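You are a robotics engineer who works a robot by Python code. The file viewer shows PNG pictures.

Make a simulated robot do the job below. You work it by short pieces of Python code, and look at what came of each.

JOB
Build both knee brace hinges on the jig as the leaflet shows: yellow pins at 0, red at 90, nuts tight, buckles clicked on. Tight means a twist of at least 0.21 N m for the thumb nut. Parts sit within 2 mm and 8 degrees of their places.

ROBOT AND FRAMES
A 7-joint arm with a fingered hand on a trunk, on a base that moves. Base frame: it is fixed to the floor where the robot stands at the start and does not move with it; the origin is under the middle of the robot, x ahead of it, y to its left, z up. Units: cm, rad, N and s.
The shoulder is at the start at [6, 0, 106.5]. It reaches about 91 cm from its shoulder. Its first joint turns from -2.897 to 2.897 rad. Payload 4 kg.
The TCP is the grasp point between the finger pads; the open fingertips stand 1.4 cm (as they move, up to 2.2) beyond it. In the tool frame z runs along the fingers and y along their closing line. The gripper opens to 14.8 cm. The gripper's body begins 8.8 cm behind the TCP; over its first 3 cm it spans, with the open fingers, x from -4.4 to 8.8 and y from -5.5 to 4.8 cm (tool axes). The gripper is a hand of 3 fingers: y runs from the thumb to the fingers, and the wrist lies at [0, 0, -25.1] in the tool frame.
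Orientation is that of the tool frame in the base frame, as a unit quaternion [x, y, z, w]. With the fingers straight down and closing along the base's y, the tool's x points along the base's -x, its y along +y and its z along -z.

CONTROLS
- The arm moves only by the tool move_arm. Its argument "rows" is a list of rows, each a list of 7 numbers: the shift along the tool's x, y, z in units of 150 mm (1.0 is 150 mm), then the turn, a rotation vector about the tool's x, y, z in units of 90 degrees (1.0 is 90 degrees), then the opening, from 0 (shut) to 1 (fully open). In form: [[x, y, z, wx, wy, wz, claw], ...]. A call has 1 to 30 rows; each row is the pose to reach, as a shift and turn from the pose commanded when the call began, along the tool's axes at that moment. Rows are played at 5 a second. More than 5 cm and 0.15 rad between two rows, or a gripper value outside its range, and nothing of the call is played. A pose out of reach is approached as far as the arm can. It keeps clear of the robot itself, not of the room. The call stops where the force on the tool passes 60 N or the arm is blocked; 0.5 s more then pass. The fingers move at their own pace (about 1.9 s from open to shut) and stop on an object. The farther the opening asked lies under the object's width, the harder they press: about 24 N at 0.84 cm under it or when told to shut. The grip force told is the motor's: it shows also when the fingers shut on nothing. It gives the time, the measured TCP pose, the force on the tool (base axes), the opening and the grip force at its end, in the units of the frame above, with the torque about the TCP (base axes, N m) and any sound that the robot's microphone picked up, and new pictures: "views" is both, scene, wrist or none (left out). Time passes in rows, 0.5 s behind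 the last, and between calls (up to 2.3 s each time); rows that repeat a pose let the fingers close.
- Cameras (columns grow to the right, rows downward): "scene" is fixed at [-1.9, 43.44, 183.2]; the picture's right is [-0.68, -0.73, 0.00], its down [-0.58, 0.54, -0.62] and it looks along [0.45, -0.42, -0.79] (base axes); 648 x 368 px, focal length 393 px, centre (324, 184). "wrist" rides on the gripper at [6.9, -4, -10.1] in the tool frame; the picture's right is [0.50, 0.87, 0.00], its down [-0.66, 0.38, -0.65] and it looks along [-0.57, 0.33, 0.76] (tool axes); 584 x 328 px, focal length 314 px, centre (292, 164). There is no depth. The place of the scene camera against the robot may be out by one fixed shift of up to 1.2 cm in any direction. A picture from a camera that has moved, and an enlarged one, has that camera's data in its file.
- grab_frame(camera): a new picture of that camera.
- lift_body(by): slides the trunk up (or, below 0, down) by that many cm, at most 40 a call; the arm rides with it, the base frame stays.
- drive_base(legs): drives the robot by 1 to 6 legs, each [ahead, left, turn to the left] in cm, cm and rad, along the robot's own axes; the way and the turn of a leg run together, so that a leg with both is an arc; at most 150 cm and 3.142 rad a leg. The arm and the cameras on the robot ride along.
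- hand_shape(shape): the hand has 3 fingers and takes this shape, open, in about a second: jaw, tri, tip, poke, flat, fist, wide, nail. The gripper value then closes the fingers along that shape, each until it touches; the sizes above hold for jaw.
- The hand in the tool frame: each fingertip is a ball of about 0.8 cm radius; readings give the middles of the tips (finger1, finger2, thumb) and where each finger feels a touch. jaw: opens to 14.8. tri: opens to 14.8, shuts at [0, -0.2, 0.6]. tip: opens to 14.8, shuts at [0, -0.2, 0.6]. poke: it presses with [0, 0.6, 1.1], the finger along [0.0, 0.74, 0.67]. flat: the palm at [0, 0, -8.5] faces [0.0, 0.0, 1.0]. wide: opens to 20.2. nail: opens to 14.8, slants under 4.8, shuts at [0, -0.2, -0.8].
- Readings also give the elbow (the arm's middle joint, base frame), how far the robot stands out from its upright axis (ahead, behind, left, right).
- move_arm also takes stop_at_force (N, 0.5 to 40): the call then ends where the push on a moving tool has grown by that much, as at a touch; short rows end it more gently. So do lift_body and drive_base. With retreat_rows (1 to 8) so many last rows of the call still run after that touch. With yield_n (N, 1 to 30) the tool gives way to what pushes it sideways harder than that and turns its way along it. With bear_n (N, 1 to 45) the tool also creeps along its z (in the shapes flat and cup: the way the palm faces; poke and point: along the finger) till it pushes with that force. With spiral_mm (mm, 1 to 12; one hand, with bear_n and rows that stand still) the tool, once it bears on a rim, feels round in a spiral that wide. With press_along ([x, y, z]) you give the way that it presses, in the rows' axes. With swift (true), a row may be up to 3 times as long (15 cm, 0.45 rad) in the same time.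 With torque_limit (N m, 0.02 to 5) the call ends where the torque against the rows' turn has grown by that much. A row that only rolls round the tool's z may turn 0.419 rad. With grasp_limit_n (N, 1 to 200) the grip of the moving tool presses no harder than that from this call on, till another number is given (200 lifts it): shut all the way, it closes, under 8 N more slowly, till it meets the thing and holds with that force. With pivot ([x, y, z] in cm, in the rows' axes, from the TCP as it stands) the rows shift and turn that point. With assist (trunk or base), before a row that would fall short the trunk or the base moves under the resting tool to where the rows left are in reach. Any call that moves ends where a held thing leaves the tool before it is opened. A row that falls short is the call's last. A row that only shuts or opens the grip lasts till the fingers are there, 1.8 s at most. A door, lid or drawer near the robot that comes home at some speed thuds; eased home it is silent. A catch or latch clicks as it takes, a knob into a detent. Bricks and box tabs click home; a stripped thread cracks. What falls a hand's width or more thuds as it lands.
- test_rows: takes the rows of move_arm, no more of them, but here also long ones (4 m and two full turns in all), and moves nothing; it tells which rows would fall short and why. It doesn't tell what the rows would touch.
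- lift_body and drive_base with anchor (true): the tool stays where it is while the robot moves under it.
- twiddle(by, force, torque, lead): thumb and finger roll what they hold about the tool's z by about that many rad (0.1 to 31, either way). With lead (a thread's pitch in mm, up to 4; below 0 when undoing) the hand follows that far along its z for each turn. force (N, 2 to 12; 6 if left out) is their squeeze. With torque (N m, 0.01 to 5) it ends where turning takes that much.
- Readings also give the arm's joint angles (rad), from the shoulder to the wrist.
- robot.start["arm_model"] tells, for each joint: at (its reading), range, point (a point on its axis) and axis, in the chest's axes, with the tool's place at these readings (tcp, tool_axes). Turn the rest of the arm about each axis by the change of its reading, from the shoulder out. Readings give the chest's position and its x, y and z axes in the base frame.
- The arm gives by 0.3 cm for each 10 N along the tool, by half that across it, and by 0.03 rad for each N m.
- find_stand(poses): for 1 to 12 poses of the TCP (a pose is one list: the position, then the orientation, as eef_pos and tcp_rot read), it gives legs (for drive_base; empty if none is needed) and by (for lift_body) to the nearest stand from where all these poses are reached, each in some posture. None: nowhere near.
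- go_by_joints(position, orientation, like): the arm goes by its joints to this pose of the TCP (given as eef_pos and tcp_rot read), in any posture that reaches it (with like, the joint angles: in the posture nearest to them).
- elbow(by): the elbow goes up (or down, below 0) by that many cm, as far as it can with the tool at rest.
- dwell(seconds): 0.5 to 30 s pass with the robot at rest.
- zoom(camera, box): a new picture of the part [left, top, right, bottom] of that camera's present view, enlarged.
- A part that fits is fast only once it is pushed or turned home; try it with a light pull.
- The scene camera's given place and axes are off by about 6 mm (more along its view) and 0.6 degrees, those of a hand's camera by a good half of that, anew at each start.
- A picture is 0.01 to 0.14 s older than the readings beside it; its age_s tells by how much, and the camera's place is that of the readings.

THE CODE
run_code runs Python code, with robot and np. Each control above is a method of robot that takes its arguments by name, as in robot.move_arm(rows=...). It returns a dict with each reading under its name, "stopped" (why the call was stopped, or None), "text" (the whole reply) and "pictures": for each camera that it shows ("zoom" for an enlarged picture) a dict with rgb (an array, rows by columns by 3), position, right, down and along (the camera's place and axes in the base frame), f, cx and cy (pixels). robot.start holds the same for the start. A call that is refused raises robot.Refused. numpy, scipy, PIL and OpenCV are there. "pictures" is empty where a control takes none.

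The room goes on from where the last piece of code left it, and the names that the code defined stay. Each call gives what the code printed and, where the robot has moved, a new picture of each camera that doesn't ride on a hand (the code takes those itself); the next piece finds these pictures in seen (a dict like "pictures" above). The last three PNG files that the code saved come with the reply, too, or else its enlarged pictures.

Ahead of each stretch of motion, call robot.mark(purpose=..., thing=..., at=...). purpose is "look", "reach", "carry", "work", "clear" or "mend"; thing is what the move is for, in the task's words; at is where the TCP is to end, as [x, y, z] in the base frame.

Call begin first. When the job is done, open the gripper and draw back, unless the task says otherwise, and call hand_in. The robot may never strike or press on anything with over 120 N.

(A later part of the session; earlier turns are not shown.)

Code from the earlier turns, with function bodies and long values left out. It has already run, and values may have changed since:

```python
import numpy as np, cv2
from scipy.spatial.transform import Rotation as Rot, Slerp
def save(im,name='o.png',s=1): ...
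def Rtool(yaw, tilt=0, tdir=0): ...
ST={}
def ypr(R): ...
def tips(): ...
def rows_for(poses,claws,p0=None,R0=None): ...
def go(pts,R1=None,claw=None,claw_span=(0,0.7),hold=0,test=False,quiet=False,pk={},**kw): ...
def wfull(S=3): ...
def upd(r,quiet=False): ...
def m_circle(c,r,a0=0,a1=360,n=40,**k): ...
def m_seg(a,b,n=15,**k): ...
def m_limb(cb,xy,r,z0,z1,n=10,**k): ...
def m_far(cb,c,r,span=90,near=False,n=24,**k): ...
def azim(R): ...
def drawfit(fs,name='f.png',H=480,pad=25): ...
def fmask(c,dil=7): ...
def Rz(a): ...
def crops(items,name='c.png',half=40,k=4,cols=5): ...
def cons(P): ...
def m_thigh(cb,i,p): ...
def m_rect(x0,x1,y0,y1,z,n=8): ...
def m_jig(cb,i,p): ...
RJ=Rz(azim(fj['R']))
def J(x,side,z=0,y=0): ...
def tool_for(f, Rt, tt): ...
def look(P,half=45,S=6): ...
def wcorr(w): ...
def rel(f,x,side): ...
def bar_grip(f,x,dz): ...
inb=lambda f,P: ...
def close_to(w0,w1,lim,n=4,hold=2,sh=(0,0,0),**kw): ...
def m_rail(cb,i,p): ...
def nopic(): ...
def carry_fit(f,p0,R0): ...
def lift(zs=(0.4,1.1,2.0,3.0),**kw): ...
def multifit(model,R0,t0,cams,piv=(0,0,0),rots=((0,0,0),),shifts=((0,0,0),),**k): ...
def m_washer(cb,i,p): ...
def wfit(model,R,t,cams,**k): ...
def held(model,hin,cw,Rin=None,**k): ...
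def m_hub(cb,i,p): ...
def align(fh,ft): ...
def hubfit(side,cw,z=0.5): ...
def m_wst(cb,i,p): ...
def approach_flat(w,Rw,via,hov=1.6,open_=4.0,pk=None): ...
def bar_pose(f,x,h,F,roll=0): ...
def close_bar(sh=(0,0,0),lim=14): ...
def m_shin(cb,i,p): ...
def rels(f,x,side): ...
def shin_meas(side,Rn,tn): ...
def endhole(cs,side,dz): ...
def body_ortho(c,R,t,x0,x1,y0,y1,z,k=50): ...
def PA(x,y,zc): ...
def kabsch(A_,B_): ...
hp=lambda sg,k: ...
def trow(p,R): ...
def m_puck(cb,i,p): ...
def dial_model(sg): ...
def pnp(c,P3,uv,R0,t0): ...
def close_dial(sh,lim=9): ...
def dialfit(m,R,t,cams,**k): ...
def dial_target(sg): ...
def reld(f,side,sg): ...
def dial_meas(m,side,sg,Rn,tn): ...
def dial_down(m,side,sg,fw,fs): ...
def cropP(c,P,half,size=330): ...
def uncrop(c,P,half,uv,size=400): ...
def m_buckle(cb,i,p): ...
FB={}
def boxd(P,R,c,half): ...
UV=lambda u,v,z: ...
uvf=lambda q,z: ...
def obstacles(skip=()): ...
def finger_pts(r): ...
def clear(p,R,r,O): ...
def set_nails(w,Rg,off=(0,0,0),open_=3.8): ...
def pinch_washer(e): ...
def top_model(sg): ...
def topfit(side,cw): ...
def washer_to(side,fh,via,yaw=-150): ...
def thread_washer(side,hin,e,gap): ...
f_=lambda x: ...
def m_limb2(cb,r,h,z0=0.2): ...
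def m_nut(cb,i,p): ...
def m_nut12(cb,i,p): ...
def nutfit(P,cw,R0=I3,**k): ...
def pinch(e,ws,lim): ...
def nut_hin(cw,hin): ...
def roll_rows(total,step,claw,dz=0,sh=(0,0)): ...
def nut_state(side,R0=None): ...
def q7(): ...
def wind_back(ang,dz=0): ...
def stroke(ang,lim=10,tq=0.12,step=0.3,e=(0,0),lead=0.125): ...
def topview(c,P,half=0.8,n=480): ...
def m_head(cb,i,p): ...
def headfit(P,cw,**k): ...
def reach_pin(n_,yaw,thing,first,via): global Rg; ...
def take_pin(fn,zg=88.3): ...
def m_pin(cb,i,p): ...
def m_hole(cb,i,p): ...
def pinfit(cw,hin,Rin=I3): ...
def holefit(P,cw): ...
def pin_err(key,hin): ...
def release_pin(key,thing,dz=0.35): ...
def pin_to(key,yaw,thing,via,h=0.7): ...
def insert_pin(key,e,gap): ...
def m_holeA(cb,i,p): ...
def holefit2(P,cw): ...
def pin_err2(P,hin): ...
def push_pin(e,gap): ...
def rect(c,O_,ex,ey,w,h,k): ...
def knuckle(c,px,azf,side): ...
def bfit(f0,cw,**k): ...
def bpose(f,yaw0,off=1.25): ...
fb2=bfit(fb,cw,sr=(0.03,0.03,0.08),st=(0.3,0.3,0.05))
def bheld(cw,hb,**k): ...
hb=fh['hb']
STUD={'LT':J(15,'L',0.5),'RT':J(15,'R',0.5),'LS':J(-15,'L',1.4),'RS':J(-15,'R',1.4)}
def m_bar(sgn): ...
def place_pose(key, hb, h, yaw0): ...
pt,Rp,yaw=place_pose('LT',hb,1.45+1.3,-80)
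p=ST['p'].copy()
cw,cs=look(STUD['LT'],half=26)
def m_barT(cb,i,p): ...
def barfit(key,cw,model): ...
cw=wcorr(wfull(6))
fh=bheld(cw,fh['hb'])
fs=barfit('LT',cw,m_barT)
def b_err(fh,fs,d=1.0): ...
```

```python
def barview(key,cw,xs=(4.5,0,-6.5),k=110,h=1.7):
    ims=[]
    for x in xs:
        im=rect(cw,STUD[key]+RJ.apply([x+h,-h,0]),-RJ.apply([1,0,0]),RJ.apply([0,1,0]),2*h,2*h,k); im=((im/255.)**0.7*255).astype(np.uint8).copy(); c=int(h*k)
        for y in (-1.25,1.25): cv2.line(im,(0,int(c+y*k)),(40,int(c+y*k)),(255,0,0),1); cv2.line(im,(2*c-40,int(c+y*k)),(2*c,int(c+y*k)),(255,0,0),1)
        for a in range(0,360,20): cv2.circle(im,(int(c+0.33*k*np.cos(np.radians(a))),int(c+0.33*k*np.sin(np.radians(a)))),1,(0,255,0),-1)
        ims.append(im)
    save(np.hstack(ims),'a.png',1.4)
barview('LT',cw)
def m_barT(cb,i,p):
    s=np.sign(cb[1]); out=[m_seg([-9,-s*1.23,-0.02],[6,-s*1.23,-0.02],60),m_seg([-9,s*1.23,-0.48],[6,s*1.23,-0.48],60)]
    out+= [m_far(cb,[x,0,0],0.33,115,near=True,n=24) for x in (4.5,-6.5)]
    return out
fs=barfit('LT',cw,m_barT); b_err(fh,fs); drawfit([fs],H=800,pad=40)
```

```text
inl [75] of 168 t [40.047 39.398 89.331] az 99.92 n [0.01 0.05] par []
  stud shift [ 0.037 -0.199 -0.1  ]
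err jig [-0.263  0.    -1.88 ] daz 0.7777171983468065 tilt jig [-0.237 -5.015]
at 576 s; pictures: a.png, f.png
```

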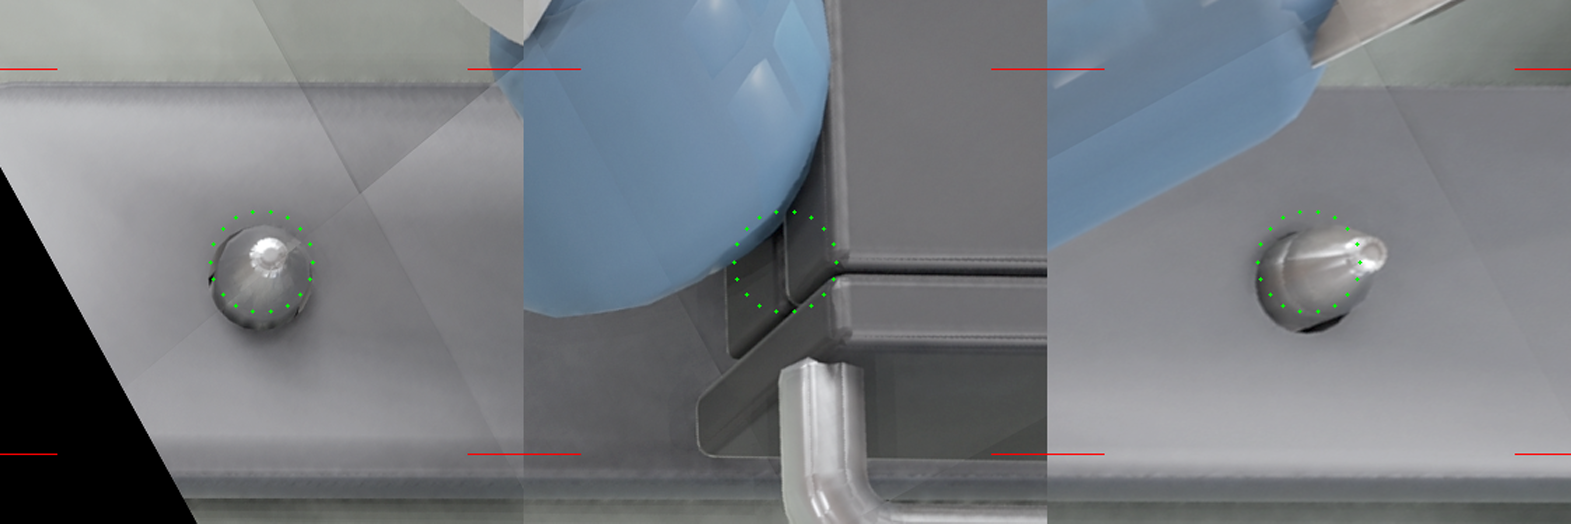

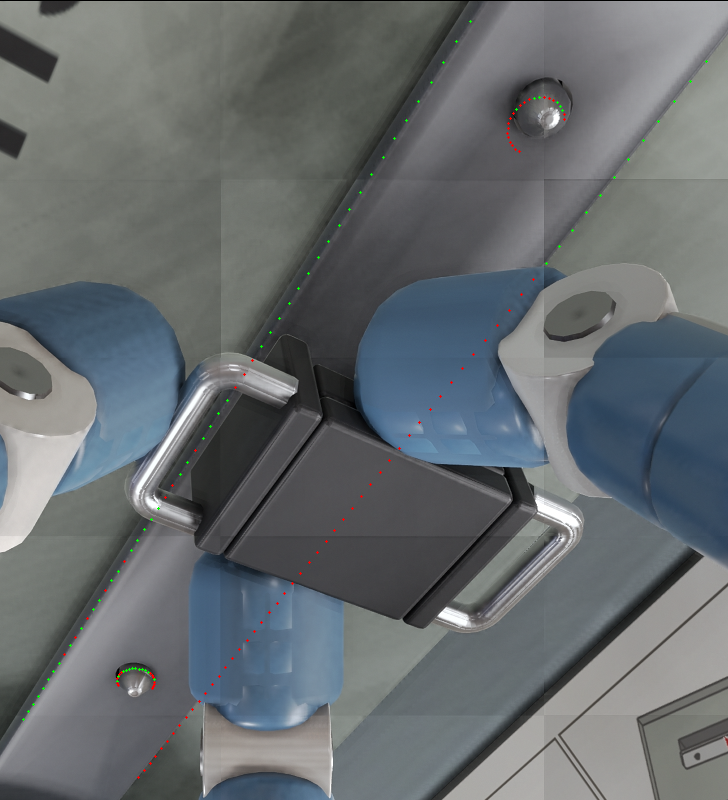

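```python
def b_target(fh,S_,h,k=0.9):
    az=azim(RJ)-90; az+=180*round((azim(fh['R'])-az)/180); Rt=Rz(az)
    d=(Rt*fh['R'].inv()).as_rotvec(); d[:2]*=k; Rt=Rot.from_rotvec(d)*fh['R']
    return tool_for(fh,Rt,S_+[0,0,h])
def b_err(fh,S_,d=1.0):
    u=fh['t']+fh['R'].apply([0,0,-d]); e=RJ.inv().apply(S_-u); print('err jig',e,'daz %.1f'%((azim(RJ)-90-azim(fh['R'])+90)%180-90),'tilt jig',np.degrees(RJ.inv().apply(fh['R'].apply([0,0,1]))[:2]),'top over bar %.2f'%(fh['t'][2]-S_[2])); return e
S_=STUD['LT']+RJ.apply([0,0.125,0])
pt,Rt=b_target(fh,S_,1.75)
r=go(pt,Rt,pk=dict(vmax=0.4,wmax=0.03)); tips()
cw=wcorr(wfull(6)); fh=bheld(cw,fh['hb']); b_err(fh,S_); barview('LT',cw); drawfit([fh],H=600,pad=60)
```

```text
t 577.6 p [38.53 39.47 91.1 ] yaw -79.94 tilt [4.33 0.38] F [-0.7, -0.3, -0.9] T [0.01, 0.0, 0.03] w 3.21 gf 8.2 stop None {'touch': [[1.13, 1.07, 0.35], [-1.17, 1.11, 0.42], [0.0, -1.23, 0.28]]}
tips [[1.73, 1.1, 0.34], [-1.81, 1.07, 0.42], [-0.06, -1.87, 0.38]] q [-1.019, 1.049, -0.089, 0.757, 0.012, 1.297, 0.972] chest [5.59, -19.87, 106.36]
  inl [73] of 118 t [39.868 39.724 91.285] az -169.90 n [0.66 0.22] par []
  in tool [ 0.02   1.372 -0.079]
err jig [-0.148 -0.006 -0.853] daz -0.1 tilt jig [ 0.105 -0.691] top over bar 1.85
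at 578 s; pictures: scene, a.png, f.png
```

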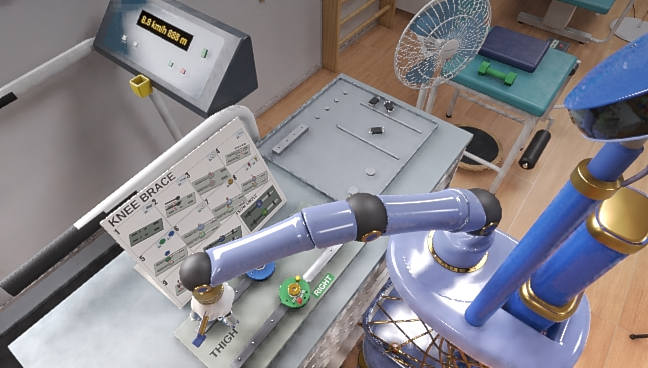

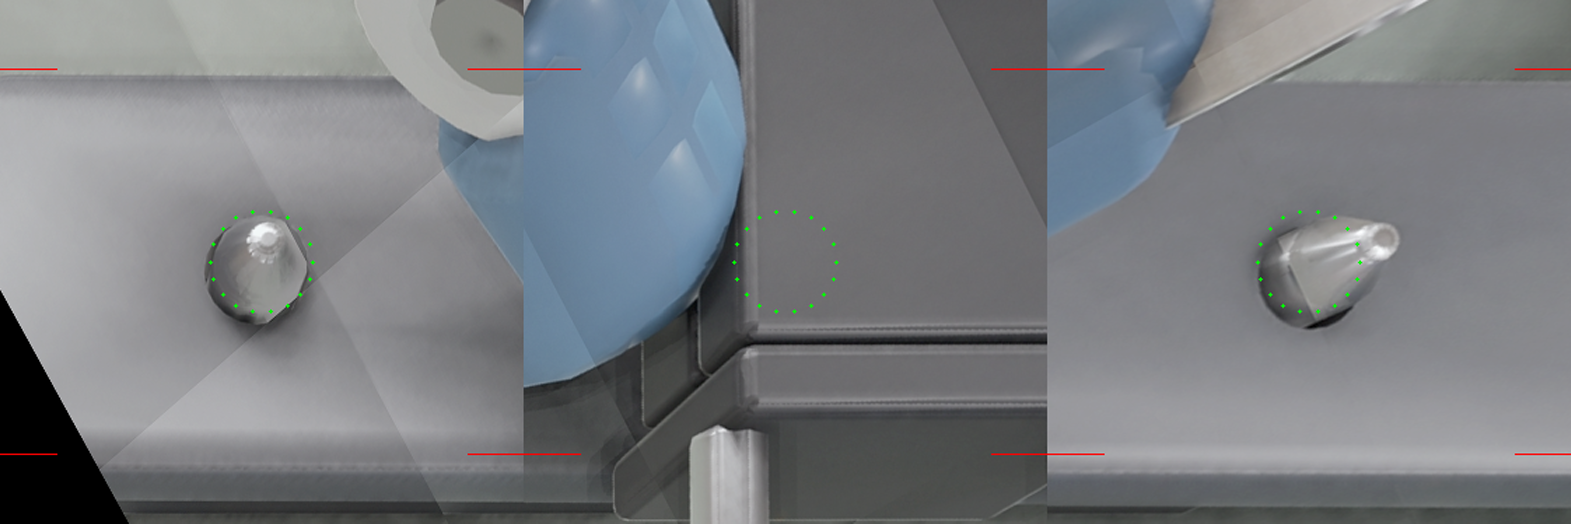

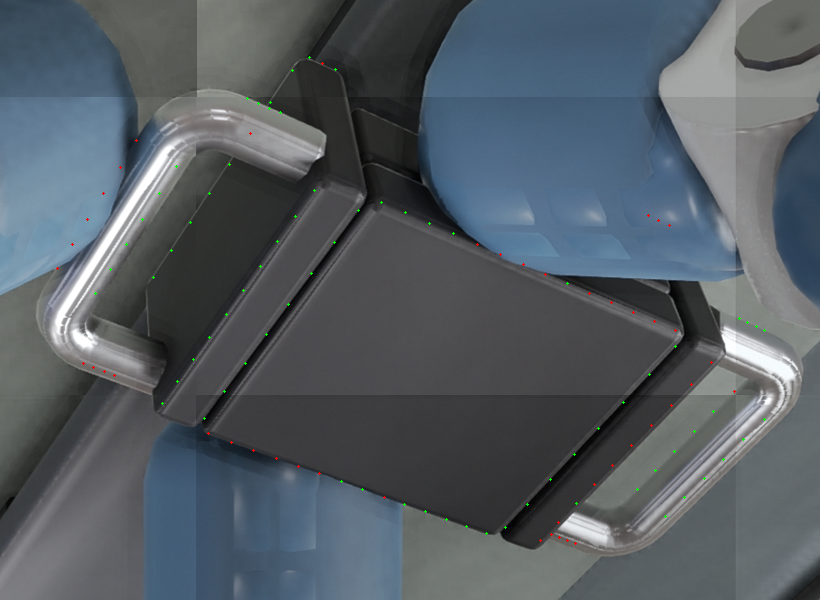

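```python
S_=STUD['LT']+RJ.apply([0.01,0.08,0]); e=RJ.apply(b_err(fh,S_)*[1,1,0])
p=ST['p'].copy(); q=p+e*0.8
r=go([q+[0,0,-0.15],q+[0,0,-0.95]],ST['R'],pk=dict(vmax=0.15,round_r=0.05),stop_at_force=5); tips()
cw=wcorr(wfull(6)); fh=bheld(cw,fh['hb']); b_err(fh,S_); barview('LT',cw); drawfit([fh],H=600,pad=60)
```

```text
err jig [-0.138 -0.051 -0.853] daz -0.1 tilt jig [ 0.105 -0.691] top over bar 1.85
t 579.5 p [38.68 39.3  90.6 ] yaw -80.02 tilt [4.33 0.49] F [0.0, 0.2, 1.3] T [0.05, 0.02, -0.03] w 3.16 gf 8.1 stop stopped in row 7: the force on the tool changed by as much as was asked; the commanded pose now lies on the row's line, as far along as the tool got {'touch': [[1.27, 0.99, 0.62], [-1.24, 1.11, 0.49], [0.08, -1.34, 0.16]], 'stopped in row 7': "the force on the tool changed by as much as was asked; the commanded pose now lies on the row's line, as far along as the tool got"}
tips [[1.73, 1.1, 0.34], [-1.81, 1.07, 0.42], [-0.06, -1.87, 0.38]] q [-1.018, 1.051, -0.089, 0.77, 0.012, 1.285, 0.97] chest [5.58, -19.87, 106.35]
  inl [68] of 118 t [39.999 39.565 90.79 ] az -169.92 n [0.06 0.15] par []
  in tool [ 0.029  1.355 -0.092]
err jig [ 0.041  0.061 -0.359] daz -0.1 tilt jig [ 0.139 -0.083] top over bar 1.36
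at 580 s; pictures: scene, a.png, f.png
```

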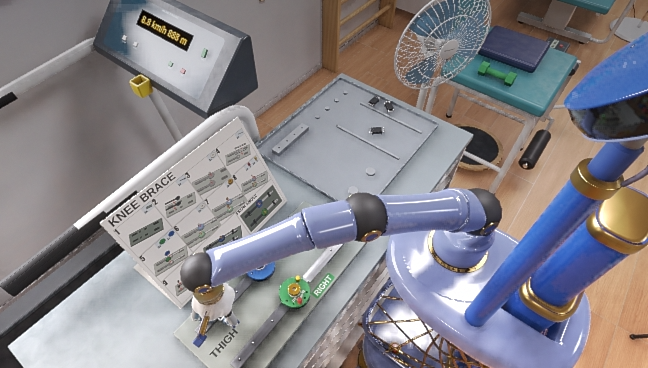

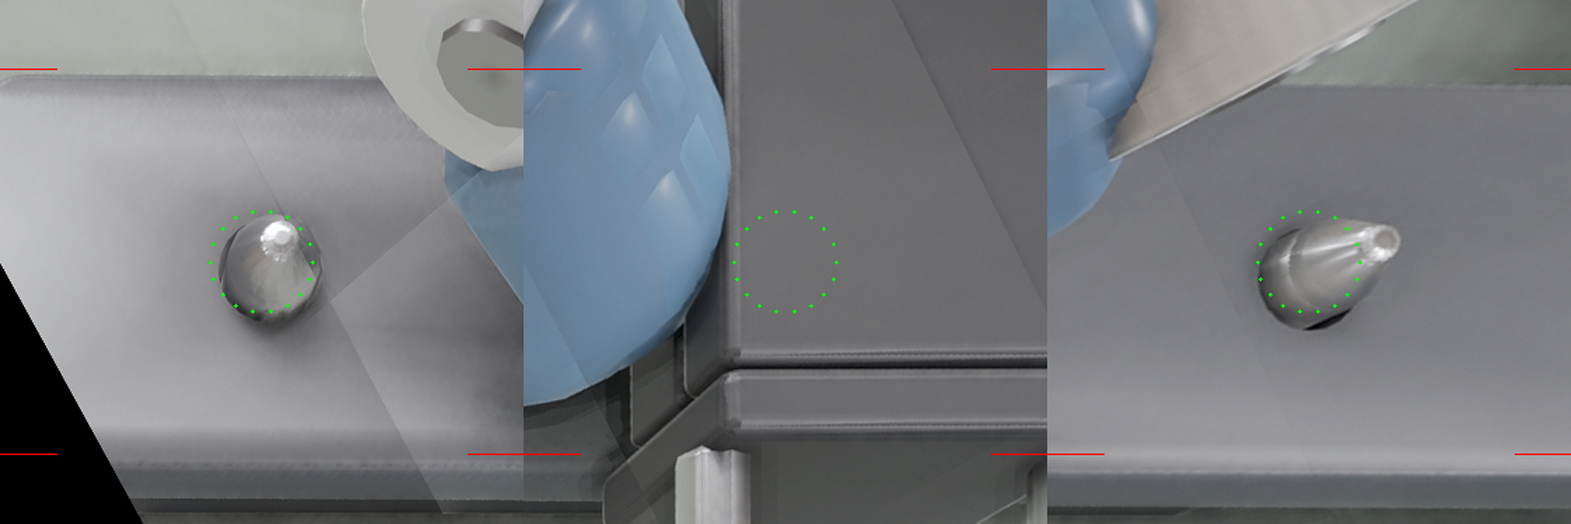

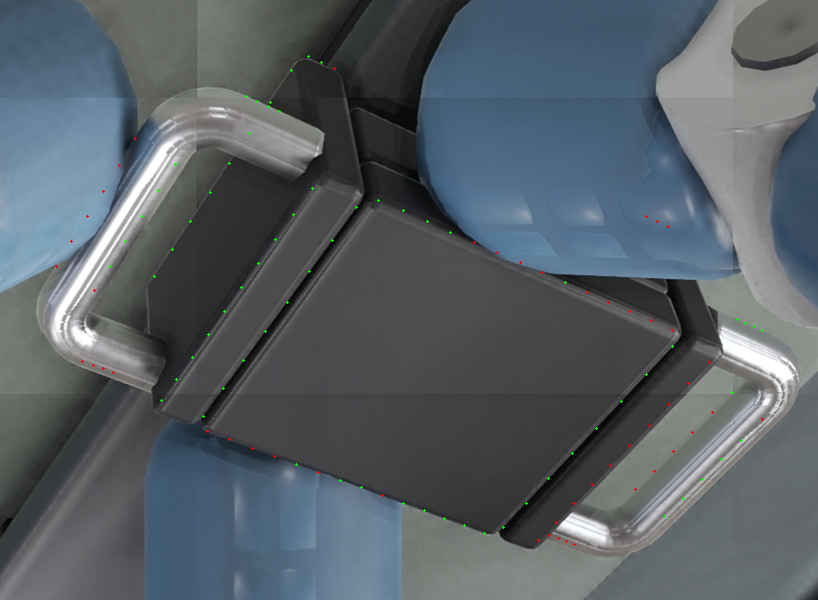

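```python
r=upd(robot.move_arm(rows=[[0,0,0,0,0,0,3.0/14.8],[0,0,-0.1/15,0,0,0,4.0/14.8]])); ST['claw']=4.0/14.8; tips()
def bfree(S_,h,cw,R0):
    f=wfit(m_buckle,R0,S_+[0,0,h],[cw],sr=(0.05,0.05,0.05),st=(0.1,0.1,0.2),shifts=[(0,0,0),(0,0,0.15),(0,0,-0.15),(0,0,0.3)],ranges=(0.15,0.1,0.06,0.04)); b_err(f,S_); return f
cw=wcorr(wfull(6)); fl=bfree(S_,1.1,cw,fh['R']); drawfit([fl],H=700,pad=150)
```

```text
t 580.4 p [38.67 39.27 90.79] yaw -79.91 tilt [4.3 0.4] F [-0.1, 0.1, 0.4] T [0.0, 0.03, 0.01] w 3.51 gf 0.0 stop None 
tips [[2.03, 1.23, 0.51], [-1.96, 1.23, 0.46], [-0.02, -2.17, 0.41]] q [-1.018, 1.045, -0.089, 0.777, 0.012, 1.283, 0.97] chest [5.58, -19.86, 106.35]
  inl [75] of 118 t [39.955 39.567 90.687] az -171.55 n [0.16 0.35] par []
err jig [ 0.035  0.016 -0.255] daz 1.5 tilt jig [ 0.318 -0.219] top over bar 1.26
at 581 s; pictures: scene, f.png
```

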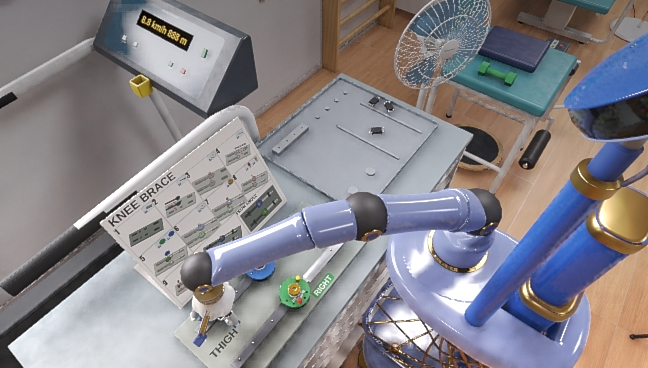

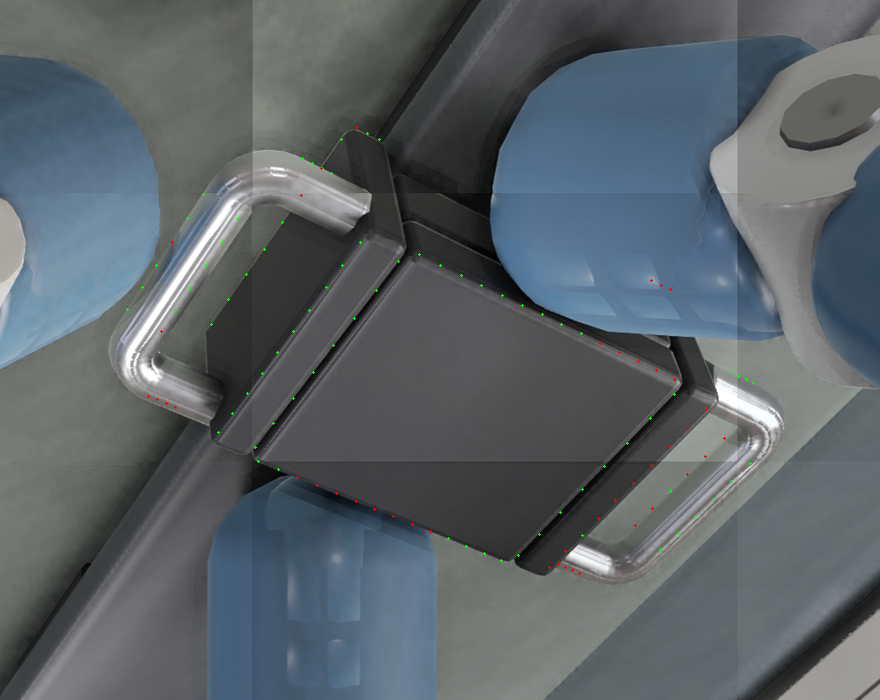

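```python
def press_buckle(fl,F=22):
    c=fl['t'].copy(); p=ST['p'].copy(); R0=ST['R']; Rv=Rtool(ypr(R0)[0]); zt=c[2]+1.4
    robot.mark(purpose='work',thing='buckle',at=list(np.r_[c[:2],zt-0.3]))
    from scipy.spatial.transform import Slerp
    sl=Slerp([0,1],Rot.concatenate([R0,Rv])); top=np.r_[c[:2],zt+0.55]
    ps=[(p+[0,0,0.1],R0),(p+[0,0,0.7],R0),(np.r_[p[:2],zt+0.2],sl(0.2)),(np.r_[(p[:2]*0.7+c[:2]*0.3),zt+0.6],sl(0.5)),(np.r_[(p[:2]*0.25+c[:2]*0.75),zt+0.65],sl(0.85)),(top,Rv),(top-[0,0,0.1],Rv)]
    r=upd(robot.move_arm(rows=rows_for(ps,np.array([4.4,4.4,4.4,3.0,1.5,0.3,0.3])/14.8))); ST['claw']=0.3/14.8
    q=np.r_[ST['p'][:2]+0.7*(c[:2]-ST['p'][:2]),0]
    r=go([q+[0,0,zt],q+[0,0,zt-1.7]],Rv,pk=dict(vmax=0.25,round_r=0.05),stop_at_force=F); tips(); print('TCP over rest height',ST['p'][2]-zt)
    return r
r=press_buckle(fl); print(r['text'][-400:])
cw=wcorr(wfull(6)); fl2=bfree(S_,1.0,cw,fl['R']); drawfit([fl2],H=700,pad=150)
```

```text
t 582.5 p [39.87 39.5  92.46] yaw -79.94 tilt [0.39 0.03] F [-0.5, -1.0, 0.4] T [0.01, 0.01, 0.01] w 0.91 gf 2.0 stop None 
t 585.0 p [40.06 39.62 91.86] yaw -79.96 tilt [-0.22  0.27] F [0.9, 0.2, 3.9] T [-0.04, 0.04, -0.01] w 0.55 gf 7.8 stop stopped in row 10: the force on the tool changed by as much as was asked; the commanded pose now lies on the row's line, as far along as the tool got {'heard': 'snap', 'stopped in row 10': "the force on the tool changed by as much as was asked; the commanded pose now lies on the row's line, as far along as the tool got"}
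tips [[0.76, 0.29, 0.39], [-0.49, 0.29, 0.42], [-0.04, -0.79, 0.42]] q [-0.953, 1.176, -0.052, 0.48, 0.054, 1.484, 0.927] chest [5.57, -19.88, 106.33]
TCP over rest height -0.22721110543484713
ravel left (down, up): [-50.0, 9.0]
robot x, y, heading: [5.49, -19.95, 0.173]
stands out: [49.6, 31.1, 62.0, 31.6]
chest position: [5.57, -19.88, 106.33]
chest axes: [[0.9848, 0.1738, 0.0001], [-0.1738, 0.9848, 0.0], [-0.0001, 0.0, 1.0]]
heard: snap
stopped in row 10: the force on the tool changed by as much as was asked; the commanded pose now lies on the row's line, as far along as the tool got
  inl [29] of 118 t [39.973 39.539 90.443] az -170.59 n [-0.63  0.74] par []
err jig [ 0.076  0.041 -0.012] daz 0.6 tilt jig [0.842 0.489] top over bar 1.01
at 585 s; pictures: scene, f.png
```

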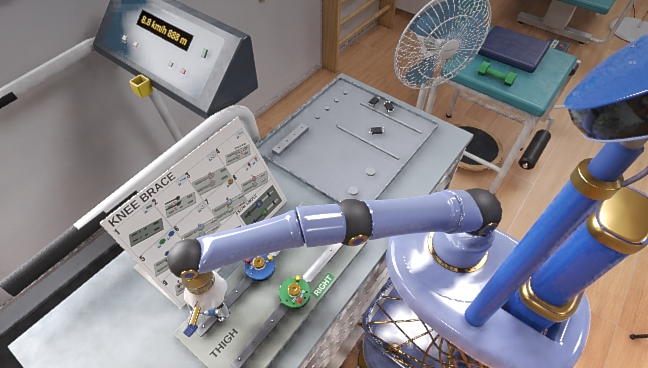

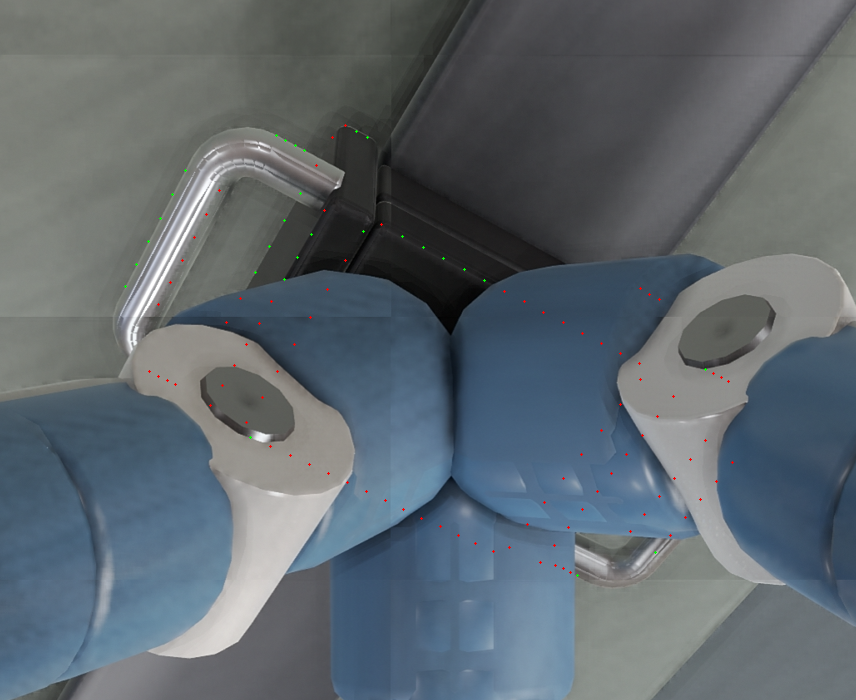

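```python
def pull_test(S_,Rb):
    p=ST['p'].copy(); Rv=Rtool(ypr(ST['R'])[0]); c=np.r_[S_[:2],0]-Rv.apply([0,1.25,0]); zb=S_[2]+1.42
    robot.mark(purpose='work',thing='buckle',at=list(c+[0,0,zb+0.3]))
    xy=lambda f:np.r_[p[:2]*(1-f)+c[:2]*f,0]
    ps=[p+[0,0,0.45],xy(0.3)+[0,0,zb+1.35],xy(0.7)+[0,0,zb+1.35],xy(1)+[0,0,zb+1.3],xy(1)+[0,0,zb+1.1],xy(1)+[0,0,zb+0.7],xy(1)+[0,0,zb+0.35],xy(1)+[0,0,zb+0.1],xy(1)+[0,0,zb-0.05]]
    r=upd(robot.move_arm(rows=rows_for([(x,Rv) for x in ps],np.array([0.3,1.8,3.3,4.1,4.1,4.1,4.1,4.1,4.1])/14.8))); ST['claw']=4.1/14.8; tips()
    cw=wcorr(wfull()); f0=bfree(S_,1.0,cw,Rb); e=ST['R'].inv().apply(f0['t']-ST['p']); s=np.array([e[0],e[1]-1.25,0])*0.7/15
    r=upd(robot.move_arm(rows=[[*s,0,0,0,w_/14.8] for w_ in (3.5,3.1,2.7,2.7,0)],grasp_limit_n=7,bear_n=2)); ST['claw']=0; tips()
    r=lift((0.1,0.2,0.3,0.4,0.4,0.4,0.4))
    cw=wcorr(wfull()); f1=bfree(S_,1.0,cw,Rb); drawfit([f0,f1],H=450,pad=100); return r,f0,f1
r,f0,f1=pull_test(S_,fl2['R'])
```

```text
t 587.0 p [38.53 39.32 90.83] yaw -80.0 tilt [ 0.29 -0.06] F [1.0, -0.1, 4.4] T [-0.02, -0.1, 0.01] w 4.14 gf 0.1 stop None {'touch': [[2.41, 1.29, 1.49], [-2.41, 1.31, 1.47], None]}
tips [[2.49, 1.37, 0.58], [-2.41, 1.35, 0.62], [0.08, -2.96, 0.59]] q [-0.979, 1.108, -0.056, 0.644, 0.047, 1.388, 0.946] chest [5.57, -19.89, 106.37]
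  inl [78] of 118 t [39.814 39.603 90.553] az -170.33 n [-0.05 -0.81] par []
err jig [-0.043 -0.109 -0.122] daz 0.3 tilt jig [-0.79   0.186] top over bar 1.12
t 589.0 p [38.72 39.36 90.74] yaw -79.98 tilt [ 0.29 -0.12] F [0.7, -1.0, 1.9] T [-0.06, -0.02, 0.01] w 3.3 gf 6.5 stop None {'mean force': [0.98, -1.66, 2.8], 'touch': [[1.24, 0.82, 0.42], [-1.33, 0.97, 0.69], [0.08, -1.33, 0.65]]}
tips [[1.87, 0.95, 0.4], [-1.76, 0.99, 0.47], [0.02, -1.99, 0.41]] q [-0.979, 1.114, -0.058, 0.637, 0.047, 1.391, 0.946] chest [5.58, -19.89, 106.36]
t 590.7 p [38.64 39.41 90.93] yaw -79.97 tilt [ 0.17 -0.12] F [0.3, -1.9, -2.3] T [-0.02, 0.03, -0.02] w 3.34 gf 6.8 stop None {'mean force': [0.63, -1.46, -2.63], 'touch': [[1.13, 0.92, 0.39], [-1.28, 0.97, 0.39], [-0.04, -1.45, 0.67]]}
tips [[1.87, 0.95, 0.4], [-1.92, 1.03, 0.37], [0.02, -1.99, 0.41]] q [-0.977, 1.114, -0.056, 0.632, 0.049, 1.396, 0.944] chest [5.6, -19.86, 106.36]
  inl [57] of 118 t [39.902 39.6   90.576] az -170.65 n [-0.23  0.31] par []
err jig [-0.006 -0.024 -0.144] daz 0.6 tilt jig [0.347 0.173] top over bar 1.14
at 591 s; pictures: scene, f.png
```

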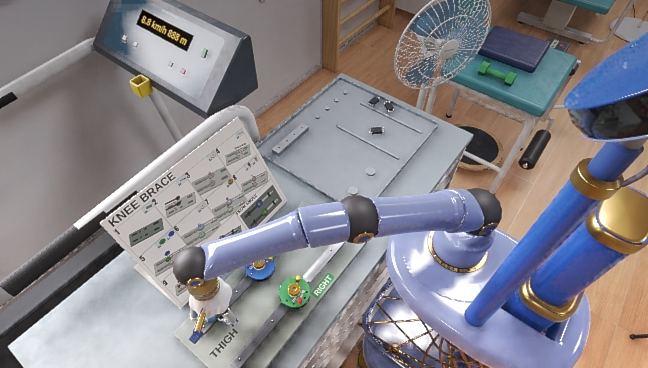

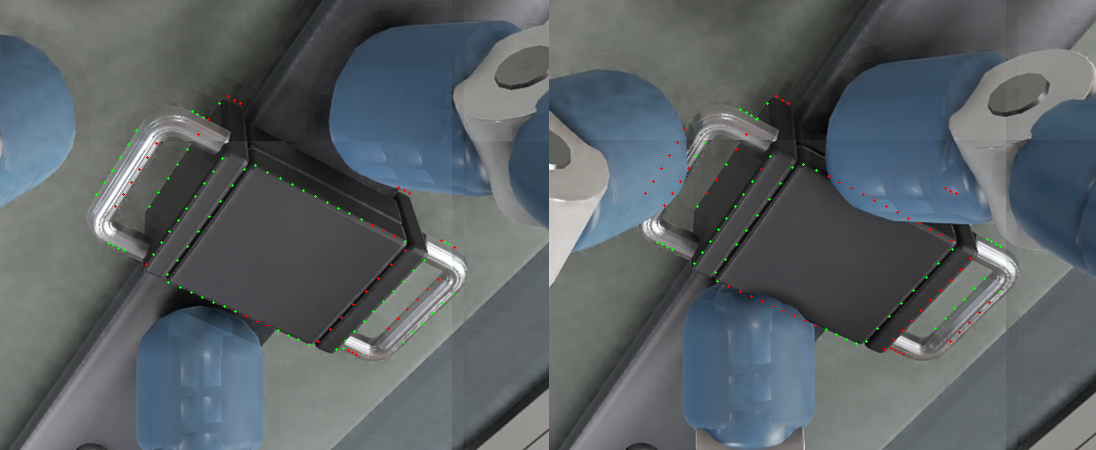

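```python
def leave_buckle():
    robot.mark(purpose='clear',thing='buckle',at=list(ST['p']+[0,0,5]))
    r=upd(robot.move_arm(rows=[[0,0,0.1/15,0,0,0,3.4/14.8],[0,0,0.05/15,0,0,0,4.2/14.8],[0,0,-0.2/15,0,0,0,4.2/14.8]]),quiet=True); ST['claw']=4.2/14.8
def reach_buckle(n,yaw0,via,off=1.25,op=3.9,up=5.5,zh=89.9):
    t,Rg,yaw=bpose(FB[n],yaw0,off); p=ST['p'].copy()
    robot.mark(purpose='reach',thing='buckle',at=list(t+[0,0,88.0]))
    r=go([p+[0,0,up]]+via+[t+[-1,3,94.5],t+[0,0,zh]],Rg,claw=op/14.8,claw_span=(0.2,0.7),pk=dict(vmax=4.0,round_r=3,rot_span=(0.1,0.9)),hold=1); tips()
    cw=wcorr(wfull()); fb=bfit(FB[n],cw); print(fb['t']-FB[n]['t'],ST['R'].inv().apply(fb['t']-ST['p'])); return fb
def grab_buckle(fb,yaw0,off=1.25,zg=88.05):
    t,Rg,yaw=bpose(fb,yaw0,off); t=ST['p']*[1,1,0]+0.85*(t-ST['p']*[1,1,0])
    r=go([t+[0,0,89.3],t+[0,0,zg]],Rg,pk=dict(vmax=0.6,round_r=0.2),stop_at_force=3); tips()
    cw=wcorr(wfull()); fb=bfit(fb,cw); e=ST['R'].inv().apply(fb['t']-ST['p']); print(e)
    if abs(ST['p'][2]-zg)>0.25: drawfit([fb],H=500,pad=150); return None
    s=np.array([e[0],e[1]-1.25,0])*0.7/15
    r=upd(robot.move_arm(rows=[[*s,0,0,0,w_/14.8] for w_ in (3.5,3.2,2.95,2.7,2.7,2.7)],grasp_limit_n=7)); tips()
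    ST['claw']=0; r=lift((0.0,0.3,0.8,1.5,2.3))
    cw=wcorr(wfull()); fh=bheld(cw,(ST['R'].inv()*fb['R'],np.array([0,1.3,e[2]]))); drawfit([fb,fh],H=450,pad=100); return fh
leave_buckle()
fb=reach_buckle('b2',-36,[[42,10,97]])
fh=grab_buckle(fb,-36) if fb['n']>45 else None
```

```text
t 597.7 p [ 57.22 -38.36  90.07] yaw -36.56 tilt [-0.37 -0.13] F [-0.3, -0.6, -0.3] T [0.0, 0.01, 0.05] w 3.97 gf 0.0 stop None 
tips [[2.44, 1.4, 0.53], [-2.36, 1.35, 0.67], [0.05, -2.79, 0.6]] q [0.386, 0.62, -0.265, 1.627, 0.185, 0.925, -1.475] chest [5.58, -19.88, 106.41]
  inl [62] of 118 t [ 58.3   -37.363  87.925] az -126.76 n [-0.   -0.03] par []
[0.063 0.148 0.001] [-0.281  1.451  2.131]
t 599.4 p [ 57.56 -38.48  88.07] yaw -36.62 tilt [-0.08  0.14] F [0.1, 0.1, 0.6] T [0.06, 0.05, 0.0] w 3.97 gf 0.1 stop None {'touch': [[2.34, 1.46, 1.49], None, None]}
tips [[2.44, 1.4, 0.53], [-2.36, 1.35, 0.67], [0.05, -2.79, 0.6]] q [0.4, 0.656, -0.25, 1.632, 0.201, 0.88, -1.487] chest [5.58, -19.88, 106.41]
  inl [57] of 118 t [ 58.406 -37.453  87.925] az -126.39 n [ 0.02 -0.1 ] par []
[-0.068  1.33   0.148]
t 601.0 p [ 57.62 -38.42  88.04] yaw -36.55 tilt [-0.03  0.15] F [-0.5, -0.3, 0.4] T [0.01, -0.03, 0.01] w 3.22 gf 7.1 stop None {'mean force': [-0.35, -0.16, 0.01], 'touch': [[1.25, 0.94, 0.43], [-1.18, 0.9, 0.45], [0.06, -1.52, 0.42]]}
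tips [[1.81, 1.01, 0.45], [-1.82, 0.91, 0.42], [0.03, -2.14, 0.51]] q [0.398, 0.658, -0.25, 1.632, 0.201, 0.88, -1.485] chest [5.59, -19.88, 106.41]
t 602.5 p [ 57.68 -38.52  90.24] yaw -36.58 tilt [-0.01  0.13] F [0.1, -0.4, -0.7] T [0.01, 0.0, 0.03] w 3.2 gf 7.3 stop None {'touch': [[1.25, 1.0, 0.48], [-1.15, 1.0, 0.36], [0.01, -1.54, 0.38]]}
tips [[1.81, 1.01, 0.45], [-1.82, 0.91, 0.42], [-0.02, -2.15, 0.46]] q [0.394, 0.625, -0.255, 1.611, 0.188, 0.932, -1.475] chest [5.6, -19.89, 106.41]
  inl [71] of 118 t [ 58.388 -37.606  90.21 ] az -127.27 n [2.15 0.89] par []
  in tool [-0.024  1.16   0.034]
at 603 s; pictures: scene, f.png
```

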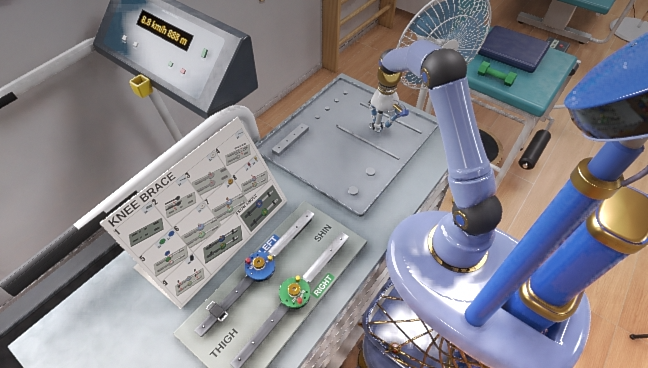

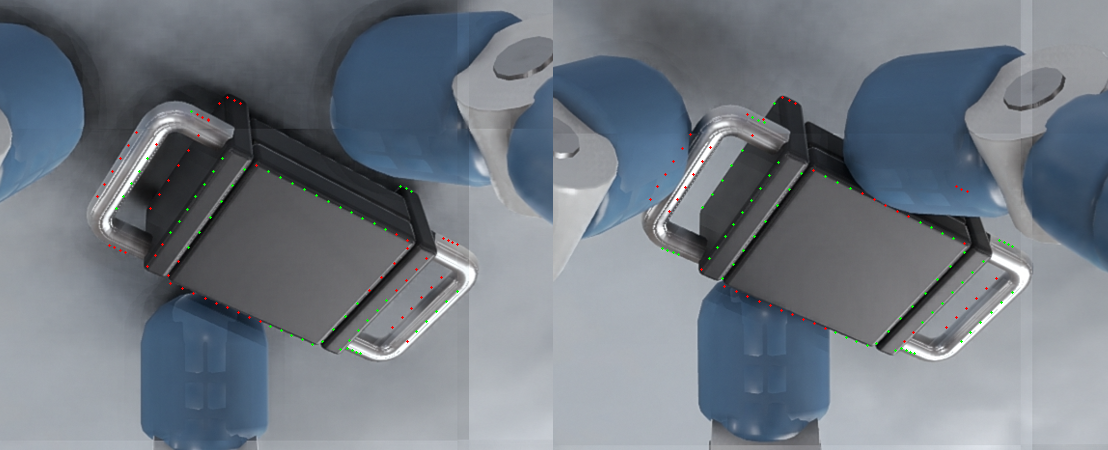

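```python
WB=wcorr(wfull(6))
def carry_buckle(key,fh,yaw0,via,h=2.3):
    pt,Rp,yaw=place_pose(key,fh['hb'],h,yaw0); print(pt,yaw,trow(pt,Rp)); p=ST['p'].copy()
    robot.mark(purpose='carry',thing='buckle',at=list(pt-[0,0,h-1.25]))
    r=go([p+[-1,2,3.5]]+via+[pt+[0.8,-6,96.5-pt[2]],pt],Rp,pk=dict(vmax=3.8,round_r=4,rot_span=(0,0.8)),hold=1); tips()
    cw=wcorr(wfull(6)); fh=bheld(cw,fh['hb']); b_err(fh,STUD[key]); drawfit([fh],H=500,pad=100); return fh,cw
fh,cw=carry_buckle('RT',fh,-80,[[38,0,96.5]]); barview('RT',cw)
```

```text
[27.047 37.329 91.766] -79.34255067090479 every row is in reach
t 608.0 p [26.97 37.46 91.74] yaw -79.42 tilt [ 0.55 -0.25] F [1.0, -0.1, -0.9] T [0.01, 0.02, 0.02] w 3.19 gf 7.3 stop None {'touch': [[1.26, 1.05, 0.42], [-1.14, 1.06, 0.35], [0.06, -1.38, 0.22]]}
tips [[1.81, 1.01, 0.45], [-1.83, 1.09, 0.36], [-0.02, -2.15, 0.46]] q [-1.072, 0.833, 0.11, 1.155, -0.098, 1.159, 1.175] chest [5.58, -19.87, 106.41]
  inl [64] of 118 t [28.2   37.745 91.756] az -170.29 n [1.52 1.51] par []
  in tool [ 0.053  1.264 -0.001]
err jig [-0.199  0.016 -1.325] daz 0.3 tilt jig [ 1.22  -1.759] top over bar 2.32
at 608 s; pictures: scene, f.png, a.png
```

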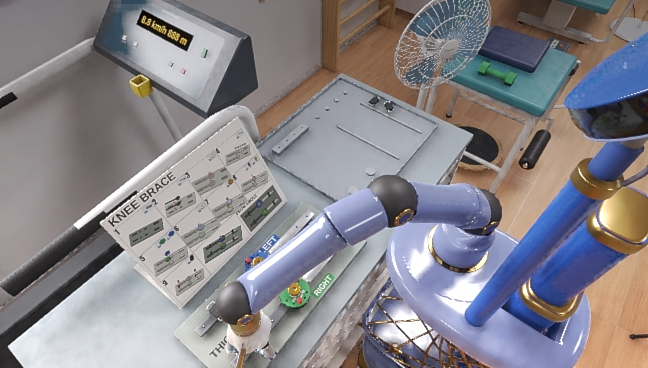

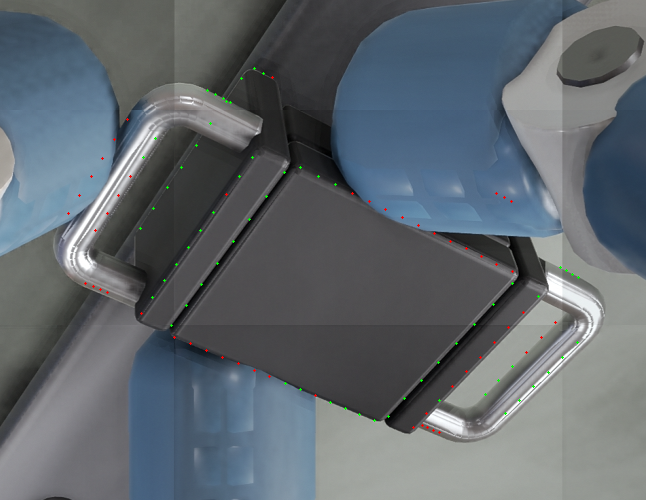

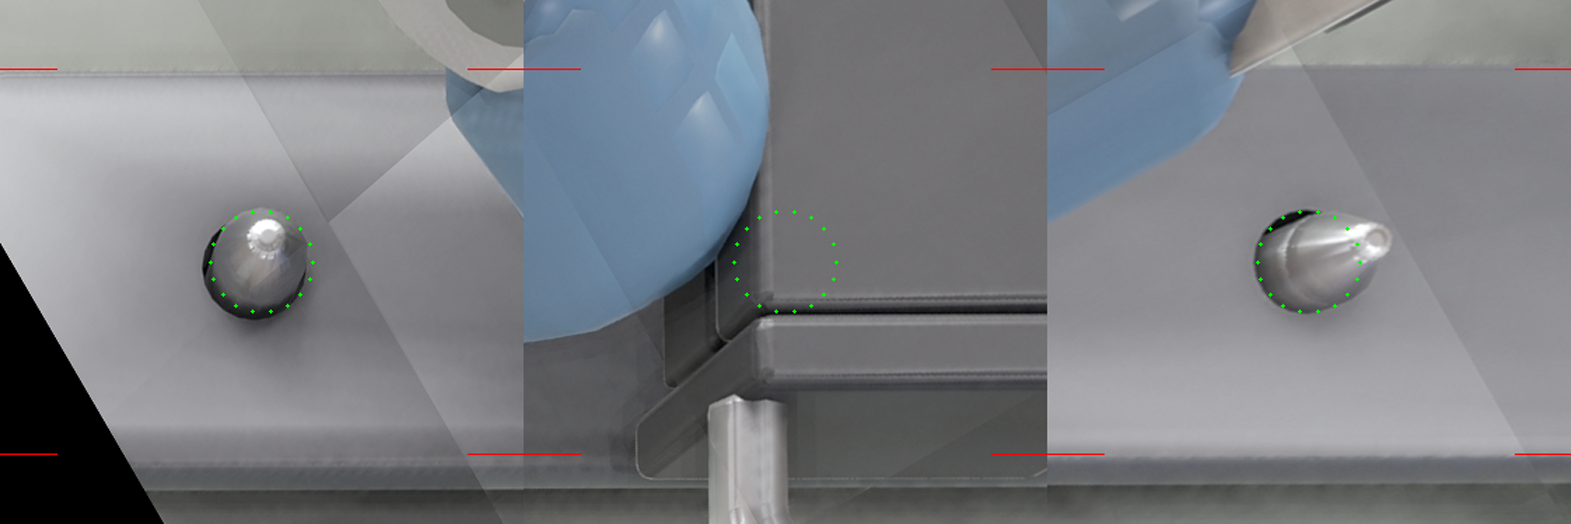

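```python
def set_buckle(key,fh,S_,xs=(4.5,0,-6.5)):
    pt,Rt=b_target(fh,S_,1.75,k=0.8); pt[:2]=ST['p'][:2]+0.85*(pt[:2]-ST['p'][:2])
    r=go(pt,Rt,pk=dict(vmax=0.3,wmax=0.03))
    cw=wcorr(wfull(6)); fh=bheld(cw,fh['hb']); e=RJ.apply(b_err(fh,S_)*[1,1,0]); barview(key,cw,xs)
    if np.linalg.norm(e)>0.22: drawfit([fh],H=500,pad=60); return None
    p=ST['p'].copy(); q=p+e*0.7
    r=go([q+[0,0,-0.15],q+[0,0,-0.85]],ST['R'],pk=dict(vmax=0.15,round_r=0.05),stop_at_force=5); tips()
    cw=wcorr(wfull(6)); fh=bheld(cw,fh['hb']); e=b_err(fh,S_)
    if fh['t'][2]-S_[2]>1.43 or np.hypot(*e[:2])>0.2: drawfit([fh],H=500,pad=60); return None
    r=upd(robot.move_arm(rows=[[0,0,0,0,0,0,3.2/14.8],[0,0,-0.1/15,0,0,0,4.3/14.8]])); ST['claw']=4.3/14.8
    cw=wcorr(wfull(6)); fl=bfree(S_,1.2,cw,fh['R']); drawfit([fh,fl],H=500,pad=100); return fl
S_=STUD['RT']+RJ.apply([0.03,0.02,0]); fl=set_buckle('RT',fh,S_)
```

```text
t 609.5 p [27.04 37.2  90.98] yaw -79.32 tilt [1.42 1.03] F [-0.4, -0.5, -0.1] T [0.0, 0.0, 0.0] w 3.19 gf 7.0 stop None {'touch': [[1.21, 1.04, 0.48], [-1.15, 1.01, 0.46], [-0.02, -1.42, 0.35]]}
  inl [55] of 118 t [28.253 37.506 91.063] az -169.90 n [ 1.42 -0.11] par []
  in tool [ 0.077  1.251 -0.043]
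err jig [ 0.047  0.054 -0.631] daz -0.1 tilt jig [-0.352 -1.376] top over bar 1.63
t 611.2 p [26.99 37.28 90.75] yaw -79.33 tilt [1.51 1.05] F [-0.7, -0.6, 2.5] T [0.05, -0.01, 0.01] w 3.13 gf 7.2 stop stopped in row 6: the force on the tool changed by as much as was asked; the commanded pose now lies on the row's line, as far along as the tool got {'touch': [[1.3, 0.93, 0.61], [-1.19, 0.98, 0.54], [0.01, -1.44, 0.4]], 'stopped in row 6': "the force on the tool changed by as much as was asked; the commanded pose now lies on the row's line, as far along as the tool got"}
tips [[1.81, 1.01, 0.45], [-1.83, 1.09, 0.36], [-0.02, -2.13, 0.53]] q [-1.077, 0.819, 0.103, 1.216, -0.108, 1.089, 1.185] chest [5.58, -19.87, 106.41]
  inl [61] of 118 t [28.211 37.576 90.781] az -170.02 n [2.11 0.63] par []
  in tool [0.059 1.259 0.006]
err jig [-0.018  0.011 -0.35 ] daz -0.0 tilt jig [ 0.251 -2.189] top over bar 1.35
t 612.6 p [27.   37.27 90.79] yaw -79.32 tilt [1.5  1.07] F [-0.6, -0.1, 1.0] T [-0.01, 0.01, -0.01] w 4.29 gf 0.1 stop None {'touch': [None, [-2.42, 0.94, 1.41], None]}
  inl [73] of 118 t [28.173 37.553 90.603] az -170.96 n [0.26 0.33] par []
err jig [-0.001  0.002 -0.172] daz 0.9 tilt jig [ 0.277 -0.311] top over bar 1.17
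at 613 s; pictures: scene, a.png, f.png
```

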